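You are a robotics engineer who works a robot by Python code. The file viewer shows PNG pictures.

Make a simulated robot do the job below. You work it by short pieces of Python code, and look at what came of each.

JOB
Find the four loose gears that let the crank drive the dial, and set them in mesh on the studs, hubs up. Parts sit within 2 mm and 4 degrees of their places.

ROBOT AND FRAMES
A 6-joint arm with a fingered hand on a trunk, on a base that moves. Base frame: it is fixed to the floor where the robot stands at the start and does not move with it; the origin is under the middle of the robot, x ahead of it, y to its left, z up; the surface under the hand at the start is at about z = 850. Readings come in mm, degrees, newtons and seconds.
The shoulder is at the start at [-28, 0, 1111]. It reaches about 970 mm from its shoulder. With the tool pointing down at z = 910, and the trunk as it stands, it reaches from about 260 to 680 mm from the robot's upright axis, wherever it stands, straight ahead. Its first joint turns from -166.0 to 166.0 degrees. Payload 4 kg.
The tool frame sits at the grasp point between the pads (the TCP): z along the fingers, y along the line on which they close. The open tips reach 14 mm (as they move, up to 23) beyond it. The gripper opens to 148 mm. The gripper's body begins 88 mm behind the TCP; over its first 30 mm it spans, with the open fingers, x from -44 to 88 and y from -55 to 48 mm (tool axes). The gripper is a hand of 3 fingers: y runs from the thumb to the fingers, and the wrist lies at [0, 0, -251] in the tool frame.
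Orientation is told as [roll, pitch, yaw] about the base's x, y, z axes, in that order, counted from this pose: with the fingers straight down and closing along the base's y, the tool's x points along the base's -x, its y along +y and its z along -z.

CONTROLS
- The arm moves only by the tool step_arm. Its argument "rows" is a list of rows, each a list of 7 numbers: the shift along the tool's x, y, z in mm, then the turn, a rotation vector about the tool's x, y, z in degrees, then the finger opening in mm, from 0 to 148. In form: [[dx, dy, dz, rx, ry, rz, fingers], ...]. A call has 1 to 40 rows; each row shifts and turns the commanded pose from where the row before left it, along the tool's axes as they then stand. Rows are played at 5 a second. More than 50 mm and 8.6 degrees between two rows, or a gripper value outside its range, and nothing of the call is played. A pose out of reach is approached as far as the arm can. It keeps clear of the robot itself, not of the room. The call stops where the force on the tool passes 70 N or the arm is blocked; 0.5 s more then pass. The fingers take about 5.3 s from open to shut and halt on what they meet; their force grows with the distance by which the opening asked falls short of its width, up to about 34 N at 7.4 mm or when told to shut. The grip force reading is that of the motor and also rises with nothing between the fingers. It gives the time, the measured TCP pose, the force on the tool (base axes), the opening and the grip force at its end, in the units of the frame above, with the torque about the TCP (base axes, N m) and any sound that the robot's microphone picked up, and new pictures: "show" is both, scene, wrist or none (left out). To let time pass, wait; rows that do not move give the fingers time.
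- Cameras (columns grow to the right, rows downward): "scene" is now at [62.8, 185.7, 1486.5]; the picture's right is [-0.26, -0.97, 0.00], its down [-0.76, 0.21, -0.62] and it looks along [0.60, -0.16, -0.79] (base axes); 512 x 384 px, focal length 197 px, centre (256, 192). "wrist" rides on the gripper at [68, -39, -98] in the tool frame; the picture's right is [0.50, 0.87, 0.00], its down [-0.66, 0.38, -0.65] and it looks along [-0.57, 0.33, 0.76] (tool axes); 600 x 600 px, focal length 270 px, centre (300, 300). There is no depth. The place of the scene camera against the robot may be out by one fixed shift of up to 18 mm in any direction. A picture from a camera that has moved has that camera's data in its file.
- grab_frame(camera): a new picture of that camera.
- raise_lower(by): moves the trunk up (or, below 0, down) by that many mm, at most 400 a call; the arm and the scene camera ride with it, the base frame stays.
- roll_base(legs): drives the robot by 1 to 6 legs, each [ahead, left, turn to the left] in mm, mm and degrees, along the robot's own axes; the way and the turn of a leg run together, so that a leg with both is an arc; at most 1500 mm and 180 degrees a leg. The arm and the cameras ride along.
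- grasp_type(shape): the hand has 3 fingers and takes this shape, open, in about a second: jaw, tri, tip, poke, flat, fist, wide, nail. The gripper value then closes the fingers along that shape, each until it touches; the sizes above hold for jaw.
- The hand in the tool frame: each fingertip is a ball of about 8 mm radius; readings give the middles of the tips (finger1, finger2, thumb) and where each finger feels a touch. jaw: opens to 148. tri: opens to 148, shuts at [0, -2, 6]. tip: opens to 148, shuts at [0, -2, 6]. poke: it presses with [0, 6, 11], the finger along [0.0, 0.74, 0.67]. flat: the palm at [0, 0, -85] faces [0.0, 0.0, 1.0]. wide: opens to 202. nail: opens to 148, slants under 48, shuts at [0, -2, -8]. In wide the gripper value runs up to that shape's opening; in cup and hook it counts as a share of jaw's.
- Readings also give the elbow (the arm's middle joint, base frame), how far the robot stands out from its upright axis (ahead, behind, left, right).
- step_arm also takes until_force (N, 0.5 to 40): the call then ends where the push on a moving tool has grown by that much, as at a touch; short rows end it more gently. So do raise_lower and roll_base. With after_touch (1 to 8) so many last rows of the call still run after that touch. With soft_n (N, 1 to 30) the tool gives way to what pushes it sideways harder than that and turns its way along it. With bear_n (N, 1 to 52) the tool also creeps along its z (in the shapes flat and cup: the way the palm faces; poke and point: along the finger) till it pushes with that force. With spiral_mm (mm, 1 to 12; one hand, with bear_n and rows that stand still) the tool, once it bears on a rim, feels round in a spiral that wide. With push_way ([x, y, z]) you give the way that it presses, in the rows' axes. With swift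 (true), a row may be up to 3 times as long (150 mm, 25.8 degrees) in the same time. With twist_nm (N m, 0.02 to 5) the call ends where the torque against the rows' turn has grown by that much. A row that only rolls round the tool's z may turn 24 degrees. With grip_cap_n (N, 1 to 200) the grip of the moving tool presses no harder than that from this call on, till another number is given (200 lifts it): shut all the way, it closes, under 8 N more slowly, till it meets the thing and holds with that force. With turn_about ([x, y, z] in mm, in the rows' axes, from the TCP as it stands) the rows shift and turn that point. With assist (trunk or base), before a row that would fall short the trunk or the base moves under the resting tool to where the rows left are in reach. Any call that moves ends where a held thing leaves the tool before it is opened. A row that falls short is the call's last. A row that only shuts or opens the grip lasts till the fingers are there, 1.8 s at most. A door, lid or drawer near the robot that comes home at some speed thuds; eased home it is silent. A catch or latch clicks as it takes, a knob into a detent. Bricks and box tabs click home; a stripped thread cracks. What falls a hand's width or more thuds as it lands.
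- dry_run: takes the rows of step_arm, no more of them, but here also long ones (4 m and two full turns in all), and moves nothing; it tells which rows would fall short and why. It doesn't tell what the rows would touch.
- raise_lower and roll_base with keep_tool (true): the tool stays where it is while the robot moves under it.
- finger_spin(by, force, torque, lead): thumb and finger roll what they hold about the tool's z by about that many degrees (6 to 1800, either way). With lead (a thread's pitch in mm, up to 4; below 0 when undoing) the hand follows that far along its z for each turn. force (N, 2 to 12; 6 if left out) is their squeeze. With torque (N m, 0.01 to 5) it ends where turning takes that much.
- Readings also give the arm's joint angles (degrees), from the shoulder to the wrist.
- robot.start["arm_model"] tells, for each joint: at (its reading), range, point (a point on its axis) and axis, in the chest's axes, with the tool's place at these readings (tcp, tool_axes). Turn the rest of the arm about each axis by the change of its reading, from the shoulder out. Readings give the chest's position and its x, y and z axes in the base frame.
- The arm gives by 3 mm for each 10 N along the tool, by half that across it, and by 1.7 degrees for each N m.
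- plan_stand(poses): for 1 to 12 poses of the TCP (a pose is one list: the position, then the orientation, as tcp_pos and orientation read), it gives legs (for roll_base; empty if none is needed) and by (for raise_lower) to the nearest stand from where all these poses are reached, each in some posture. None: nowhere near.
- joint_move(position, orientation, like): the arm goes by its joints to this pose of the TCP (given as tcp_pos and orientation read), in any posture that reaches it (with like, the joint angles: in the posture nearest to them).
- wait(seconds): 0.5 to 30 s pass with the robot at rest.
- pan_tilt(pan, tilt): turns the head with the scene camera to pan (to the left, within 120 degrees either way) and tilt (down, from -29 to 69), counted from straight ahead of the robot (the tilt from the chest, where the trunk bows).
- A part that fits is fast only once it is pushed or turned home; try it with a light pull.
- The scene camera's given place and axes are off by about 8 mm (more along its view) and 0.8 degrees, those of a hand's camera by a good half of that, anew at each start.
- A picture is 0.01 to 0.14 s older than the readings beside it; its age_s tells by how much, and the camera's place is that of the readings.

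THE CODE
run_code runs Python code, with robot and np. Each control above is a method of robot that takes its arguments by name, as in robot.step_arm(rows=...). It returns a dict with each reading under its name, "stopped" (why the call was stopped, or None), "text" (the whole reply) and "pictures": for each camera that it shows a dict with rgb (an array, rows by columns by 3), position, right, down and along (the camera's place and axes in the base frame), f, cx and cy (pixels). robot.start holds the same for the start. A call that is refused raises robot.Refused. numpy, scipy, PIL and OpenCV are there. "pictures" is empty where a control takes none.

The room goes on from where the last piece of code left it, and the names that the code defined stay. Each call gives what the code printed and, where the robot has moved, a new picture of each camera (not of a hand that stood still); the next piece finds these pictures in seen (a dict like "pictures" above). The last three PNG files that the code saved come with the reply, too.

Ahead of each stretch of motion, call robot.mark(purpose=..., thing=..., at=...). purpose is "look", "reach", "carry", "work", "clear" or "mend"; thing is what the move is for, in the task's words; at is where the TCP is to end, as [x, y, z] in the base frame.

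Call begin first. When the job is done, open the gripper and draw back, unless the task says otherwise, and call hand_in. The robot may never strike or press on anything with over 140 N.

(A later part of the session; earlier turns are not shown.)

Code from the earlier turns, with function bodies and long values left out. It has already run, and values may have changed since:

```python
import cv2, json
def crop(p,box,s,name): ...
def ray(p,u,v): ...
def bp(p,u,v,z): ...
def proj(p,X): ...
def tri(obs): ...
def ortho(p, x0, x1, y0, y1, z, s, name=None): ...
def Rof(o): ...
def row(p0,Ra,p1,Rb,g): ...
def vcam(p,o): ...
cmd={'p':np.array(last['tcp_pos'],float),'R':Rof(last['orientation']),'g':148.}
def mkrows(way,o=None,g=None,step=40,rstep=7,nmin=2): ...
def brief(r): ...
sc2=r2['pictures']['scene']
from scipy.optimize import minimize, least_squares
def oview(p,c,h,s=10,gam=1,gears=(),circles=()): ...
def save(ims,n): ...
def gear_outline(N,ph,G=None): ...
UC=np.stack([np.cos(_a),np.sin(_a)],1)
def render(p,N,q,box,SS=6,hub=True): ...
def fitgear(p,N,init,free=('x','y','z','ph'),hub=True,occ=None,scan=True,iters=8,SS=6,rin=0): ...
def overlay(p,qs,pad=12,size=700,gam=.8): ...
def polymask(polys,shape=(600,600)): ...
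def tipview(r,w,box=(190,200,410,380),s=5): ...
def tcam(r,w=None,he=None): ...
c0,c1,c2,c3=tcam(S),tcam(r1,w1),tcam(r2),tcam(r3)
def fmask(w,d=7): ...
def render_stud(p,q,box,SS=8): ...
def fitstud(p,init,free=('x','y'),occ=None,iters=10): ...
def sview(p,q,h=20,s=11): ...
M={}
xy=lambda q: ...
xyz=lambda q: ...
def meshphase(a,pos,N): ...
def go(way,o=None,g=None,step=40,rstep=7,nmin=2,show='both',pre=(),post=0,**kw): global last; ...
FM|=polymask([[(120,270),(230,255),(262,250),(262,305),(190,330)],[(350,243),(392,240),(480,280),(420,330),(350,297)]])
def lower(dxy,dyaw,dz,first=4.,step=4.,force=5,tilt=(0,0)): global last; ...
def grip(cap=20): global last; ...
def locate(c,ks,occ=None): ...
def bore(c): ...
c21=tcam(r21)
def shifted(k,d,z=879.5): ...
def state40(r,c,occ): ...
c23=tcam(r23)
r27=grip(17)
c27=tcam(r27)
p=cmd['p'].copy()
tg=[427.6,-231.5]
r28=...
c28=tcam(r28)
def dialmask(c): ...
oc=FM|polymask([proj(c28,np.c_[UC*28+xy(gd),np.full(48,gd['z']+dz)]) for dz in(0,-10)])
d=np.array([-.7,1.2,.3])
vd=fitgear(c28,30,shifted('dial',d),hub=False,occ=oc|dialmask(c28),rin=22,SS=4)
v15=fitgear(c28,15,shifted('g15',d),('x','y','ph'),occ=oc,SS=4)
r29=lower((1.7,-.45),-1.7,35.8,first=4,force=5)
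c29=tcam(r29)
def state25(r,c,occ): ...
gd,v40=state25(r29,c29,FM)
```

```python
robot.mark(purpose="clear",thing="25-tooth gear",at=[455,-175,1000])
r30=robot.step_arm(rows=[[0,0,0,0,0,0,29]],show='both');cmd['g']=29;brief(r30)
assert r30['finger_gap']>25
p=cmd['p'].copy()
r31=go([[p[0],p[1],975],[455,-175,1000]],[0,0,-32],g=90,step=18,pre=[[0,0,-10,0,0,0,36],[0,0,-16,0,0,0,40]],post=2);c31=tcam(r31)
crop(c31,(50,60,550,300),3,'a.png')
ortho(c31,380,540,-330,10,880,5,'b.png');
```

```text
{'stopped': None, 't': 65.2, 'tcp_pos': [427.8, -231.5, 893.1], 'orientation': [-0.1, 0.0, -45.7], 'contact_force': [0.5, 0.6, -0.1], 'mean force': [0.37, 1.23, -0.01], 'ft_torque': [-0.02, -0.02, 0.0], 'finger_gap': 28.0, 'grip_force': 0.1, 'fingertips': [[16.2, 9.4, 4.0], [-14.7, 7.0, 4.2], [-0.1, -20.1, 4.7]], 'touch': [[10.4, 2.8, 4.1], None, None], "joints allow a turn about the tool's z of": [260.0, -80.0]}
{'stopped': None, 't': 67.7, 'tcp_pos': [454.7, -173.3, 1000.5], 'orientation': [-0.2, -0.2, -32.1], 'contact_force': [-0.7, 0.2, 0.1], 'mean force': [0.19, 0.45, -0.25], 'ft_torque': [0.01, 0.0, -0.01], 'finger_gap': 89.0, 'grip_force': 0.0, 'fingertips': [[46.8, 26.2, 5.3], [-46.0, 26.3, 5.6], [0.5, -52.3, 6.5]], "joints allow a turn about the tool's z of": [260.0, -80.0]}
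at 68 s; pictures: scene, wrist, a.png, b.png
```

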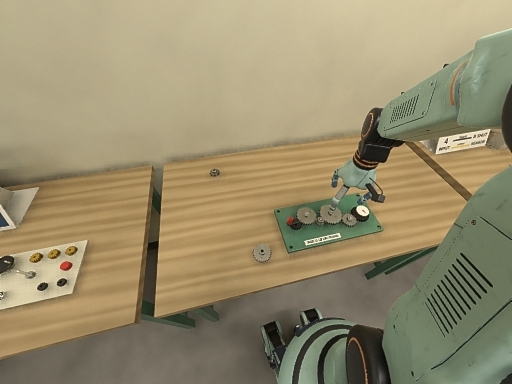

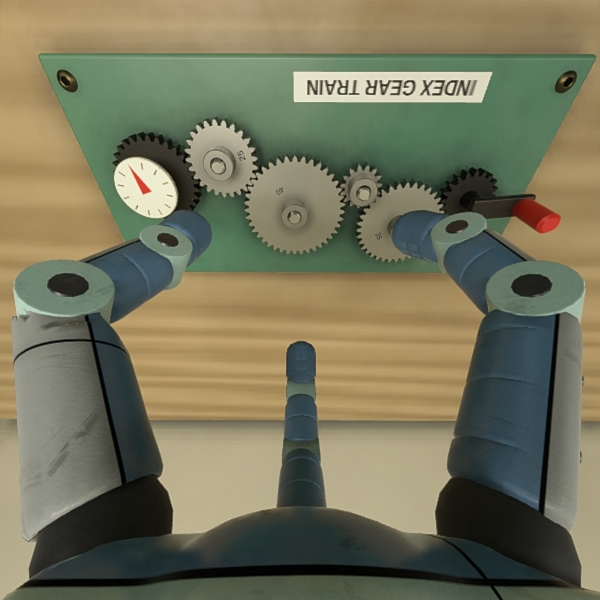

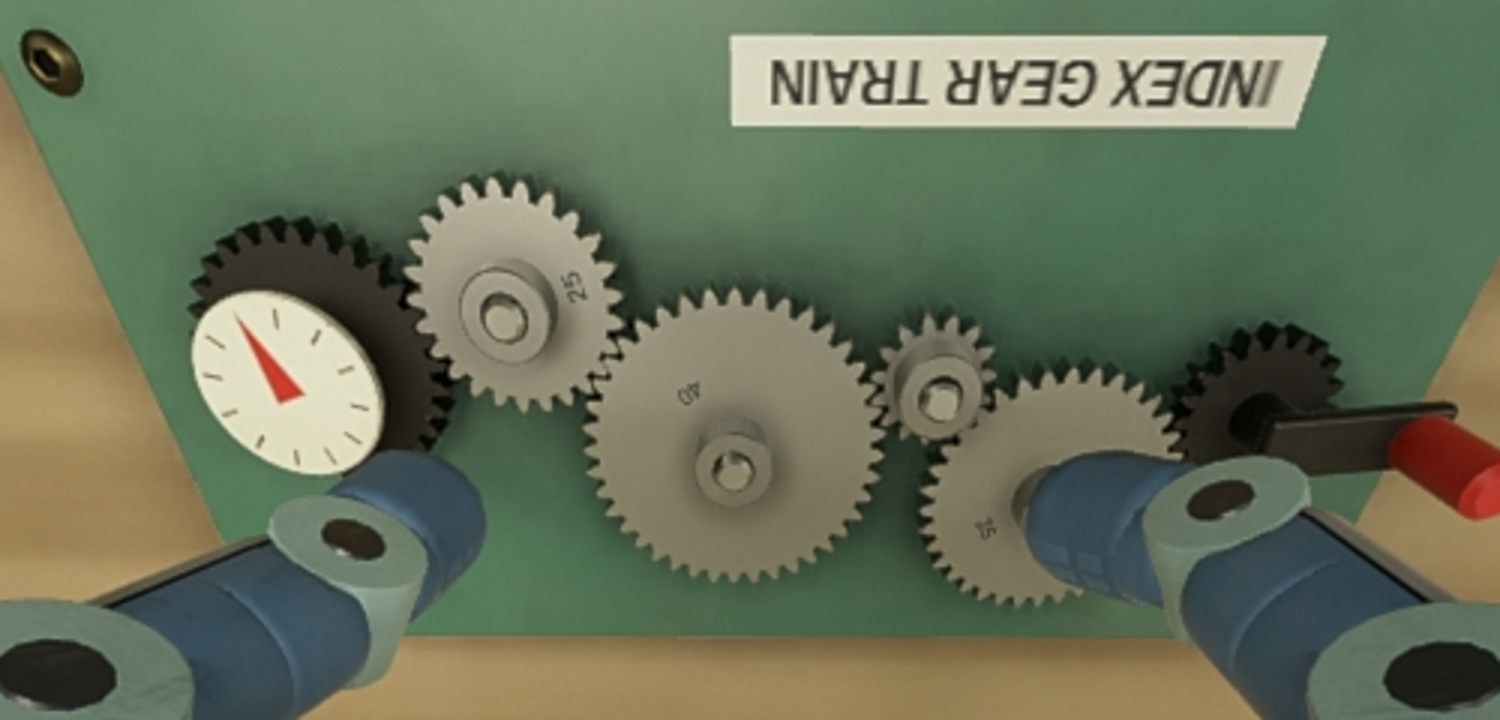

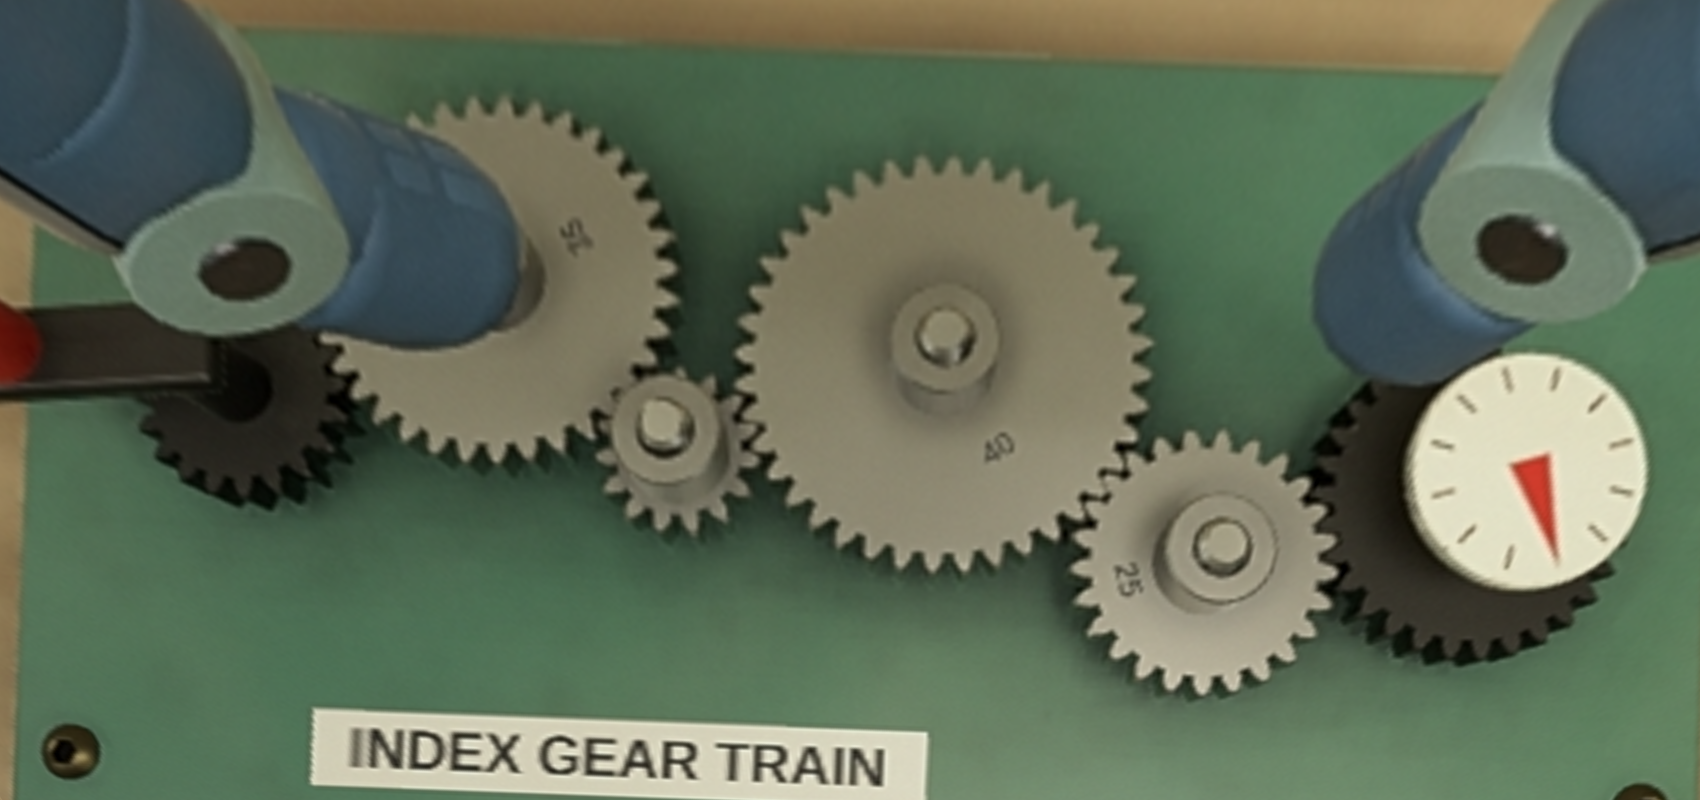

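```python
of=polymask([[(385,212),(420,205),(490,207),(540,260),(470,300),(420,265),(388,250)],[(135,230),(175,205),(215,212),(215,250),(170,290),(100,280)]])
d=np.array([0,1.5,.5]);M['g25']=dict(gd,x=M['s4']['x'],y=M['s4']['y'])
Q={}
names=['crank','g35','g15','g40','g25','dial']
for k in names:
    o=of.copy()
    for j in names:
        if j!=k:o|=polymask([proj(c31,np.c_[UC*(M[j]['N']+2.5)+xy(M[j])+d[:2],np.full(48,880)])])
    fixed=k in('crank','dial')
    if k=='dial':o|=polymask([proj(c31,np.c_[UC*23+xy(M[k])+d[:2],np.full(48,898)])])
    if k=='crank':o|=polymask([[(468,192),(570,190),(570,240),(468,222)]])
    q_=fitgear(c31,M[k]['N'],dict(shifted(k,d),tx=0,ty=0),('x','y','ph'),hub=not fixed,occ=o,rin=M[k]['N']-8 if fixed else 0,SS=5)
    Q[k]=q_
    fitgear(c31,M[k]['N'],q_,('x','y','z','ph')+(() if fixed else('tx','ty')),hub=not fixed,occ=o,rin=M[k]['N']-8 if fixed else 0,SS=5,scan=False)
    print('   ',k,'offset from map',xy(q_)-xy(M[k]))
for a,b in zip(names,names[1:]):
    pit=360/Q[b]['N'];print(a,b,round(np.linalg.norm(xy(Q[a])-xy(Q[b])),1),Q[a]['N']+Q[b]['N'],'phase err (pitches)',round(((Q[b]['ph']-meshphase(Q[a],xy(Q[b]),Q[b]['N']))/pit+.5)%1-.5,2))
c30=tcam(r30)
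save([oview(c23,[474,-60,880.5],35,10,.55),oview(c30,[455,-135,880],35,10,.7)],'a.png')
save(np.vstack([ortho(sc2,330,850,-360,420,860,1.3),ortho(r31['pictures']['scene'],330,850,-360,420,860,1.3)]),'b.png')
```

```text
20 {'x': 462.4, 'y': -37.8, 'z': 880.0, 'ph': 2.51, 'rms': 7.08}
20 {'x': 462.98, 'y': -36.71, 'z': 878.2, 'ph': 2.63, 'rms': 6.82}
    crank offset from map [ 0.24 -0.5 ]
35 {'x': 484.03, 'y': -88.67, 'z': 880.0, 'ph': 6.41, 'rms': 7.11}
35 {'x': 484.03, 'y': -88.7, 'z': 880.06, 'ph': 6.32, 'tx': -0.13, 'ty': -0.2, 'rms': 7.06}
    g35 offset from map [0.48 0.49]
15 {'x': 449.89, 'y': -125.62, 'z': 880.0, 'ph': -1.47, 'rms': 13.17}
15 {'x': 450.64, 'y': -125.22, 'z': 877.85, 'ph': -1.72, 'tx': -0.4, 'ty': -0.85, 'rms': 12.99}
    g15 offset from map [0.56 1.11]
40 {'x': 467.26, 'y': -178.64, 'z': 880.0, 'ph': 5.99, 'rms': 6.49}
40 {'x': 467.17, 'y': -178.65, 'z': 880.23, 'ph': 5.96, 'tx': -0.12, 'ty': -0.04, 'rms': 6.46}
    g40 offset from map [0.92 1.18]
25 {'x': 427.54, 'y': -230.88, 'z': 880.0, 'ph': 6.31, 'rms': 10.87}
25 {'x': 427.83, 'y': -231.27, 'z': 878.67, 'ph': 6.25, 'tx': -0.15, 'ty': -0.46, 'rms': 10.7}
    g25 offset from map [1.06 1.31]
30 {'x': 439.79, 'y': -284.58, 'z': 880.0, 'ph': 3.52, 'rms': 7.0}
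30 {'x': 439.79, 'y': -284.58, 'z': 880.0, 'ph': 3.52, 'rms': 7.0}
    dial offset from map [1.19 1.59]
crank g35 55.3 55 phase err (pitches) -0.01
g35 g15 50.3 50 phase err (pitches) -0.0
g15 g40 55.8 55 phase err (pitches) 0.08
g40 g25 65.6 65 phase err (pitches) 0.08
g25 dial 55.1 55 phase err (pitches) 0.02
at 68 s; pictures: a.png, b.png
```

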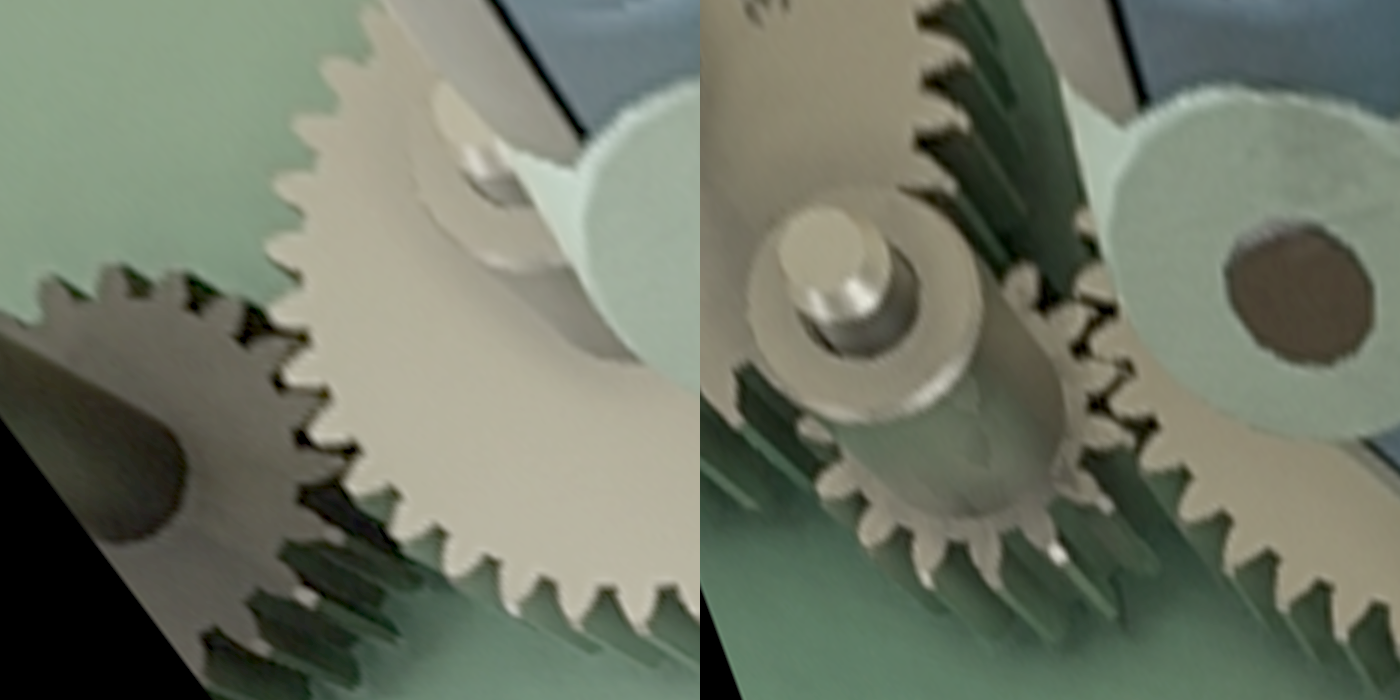

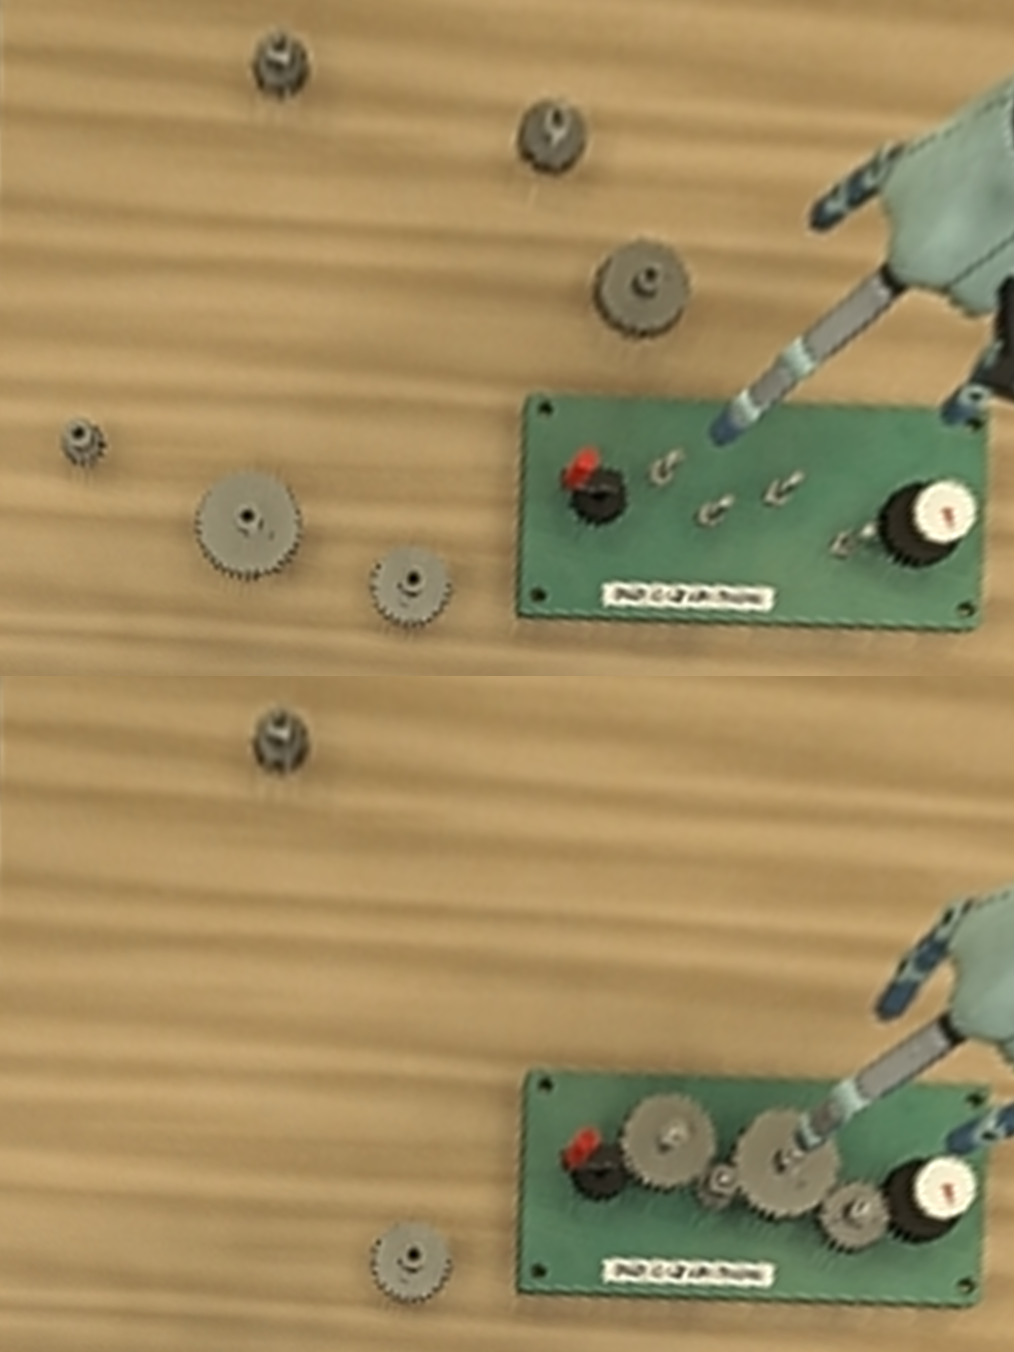

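Request:
hand_in()

```text
Handed in.
```

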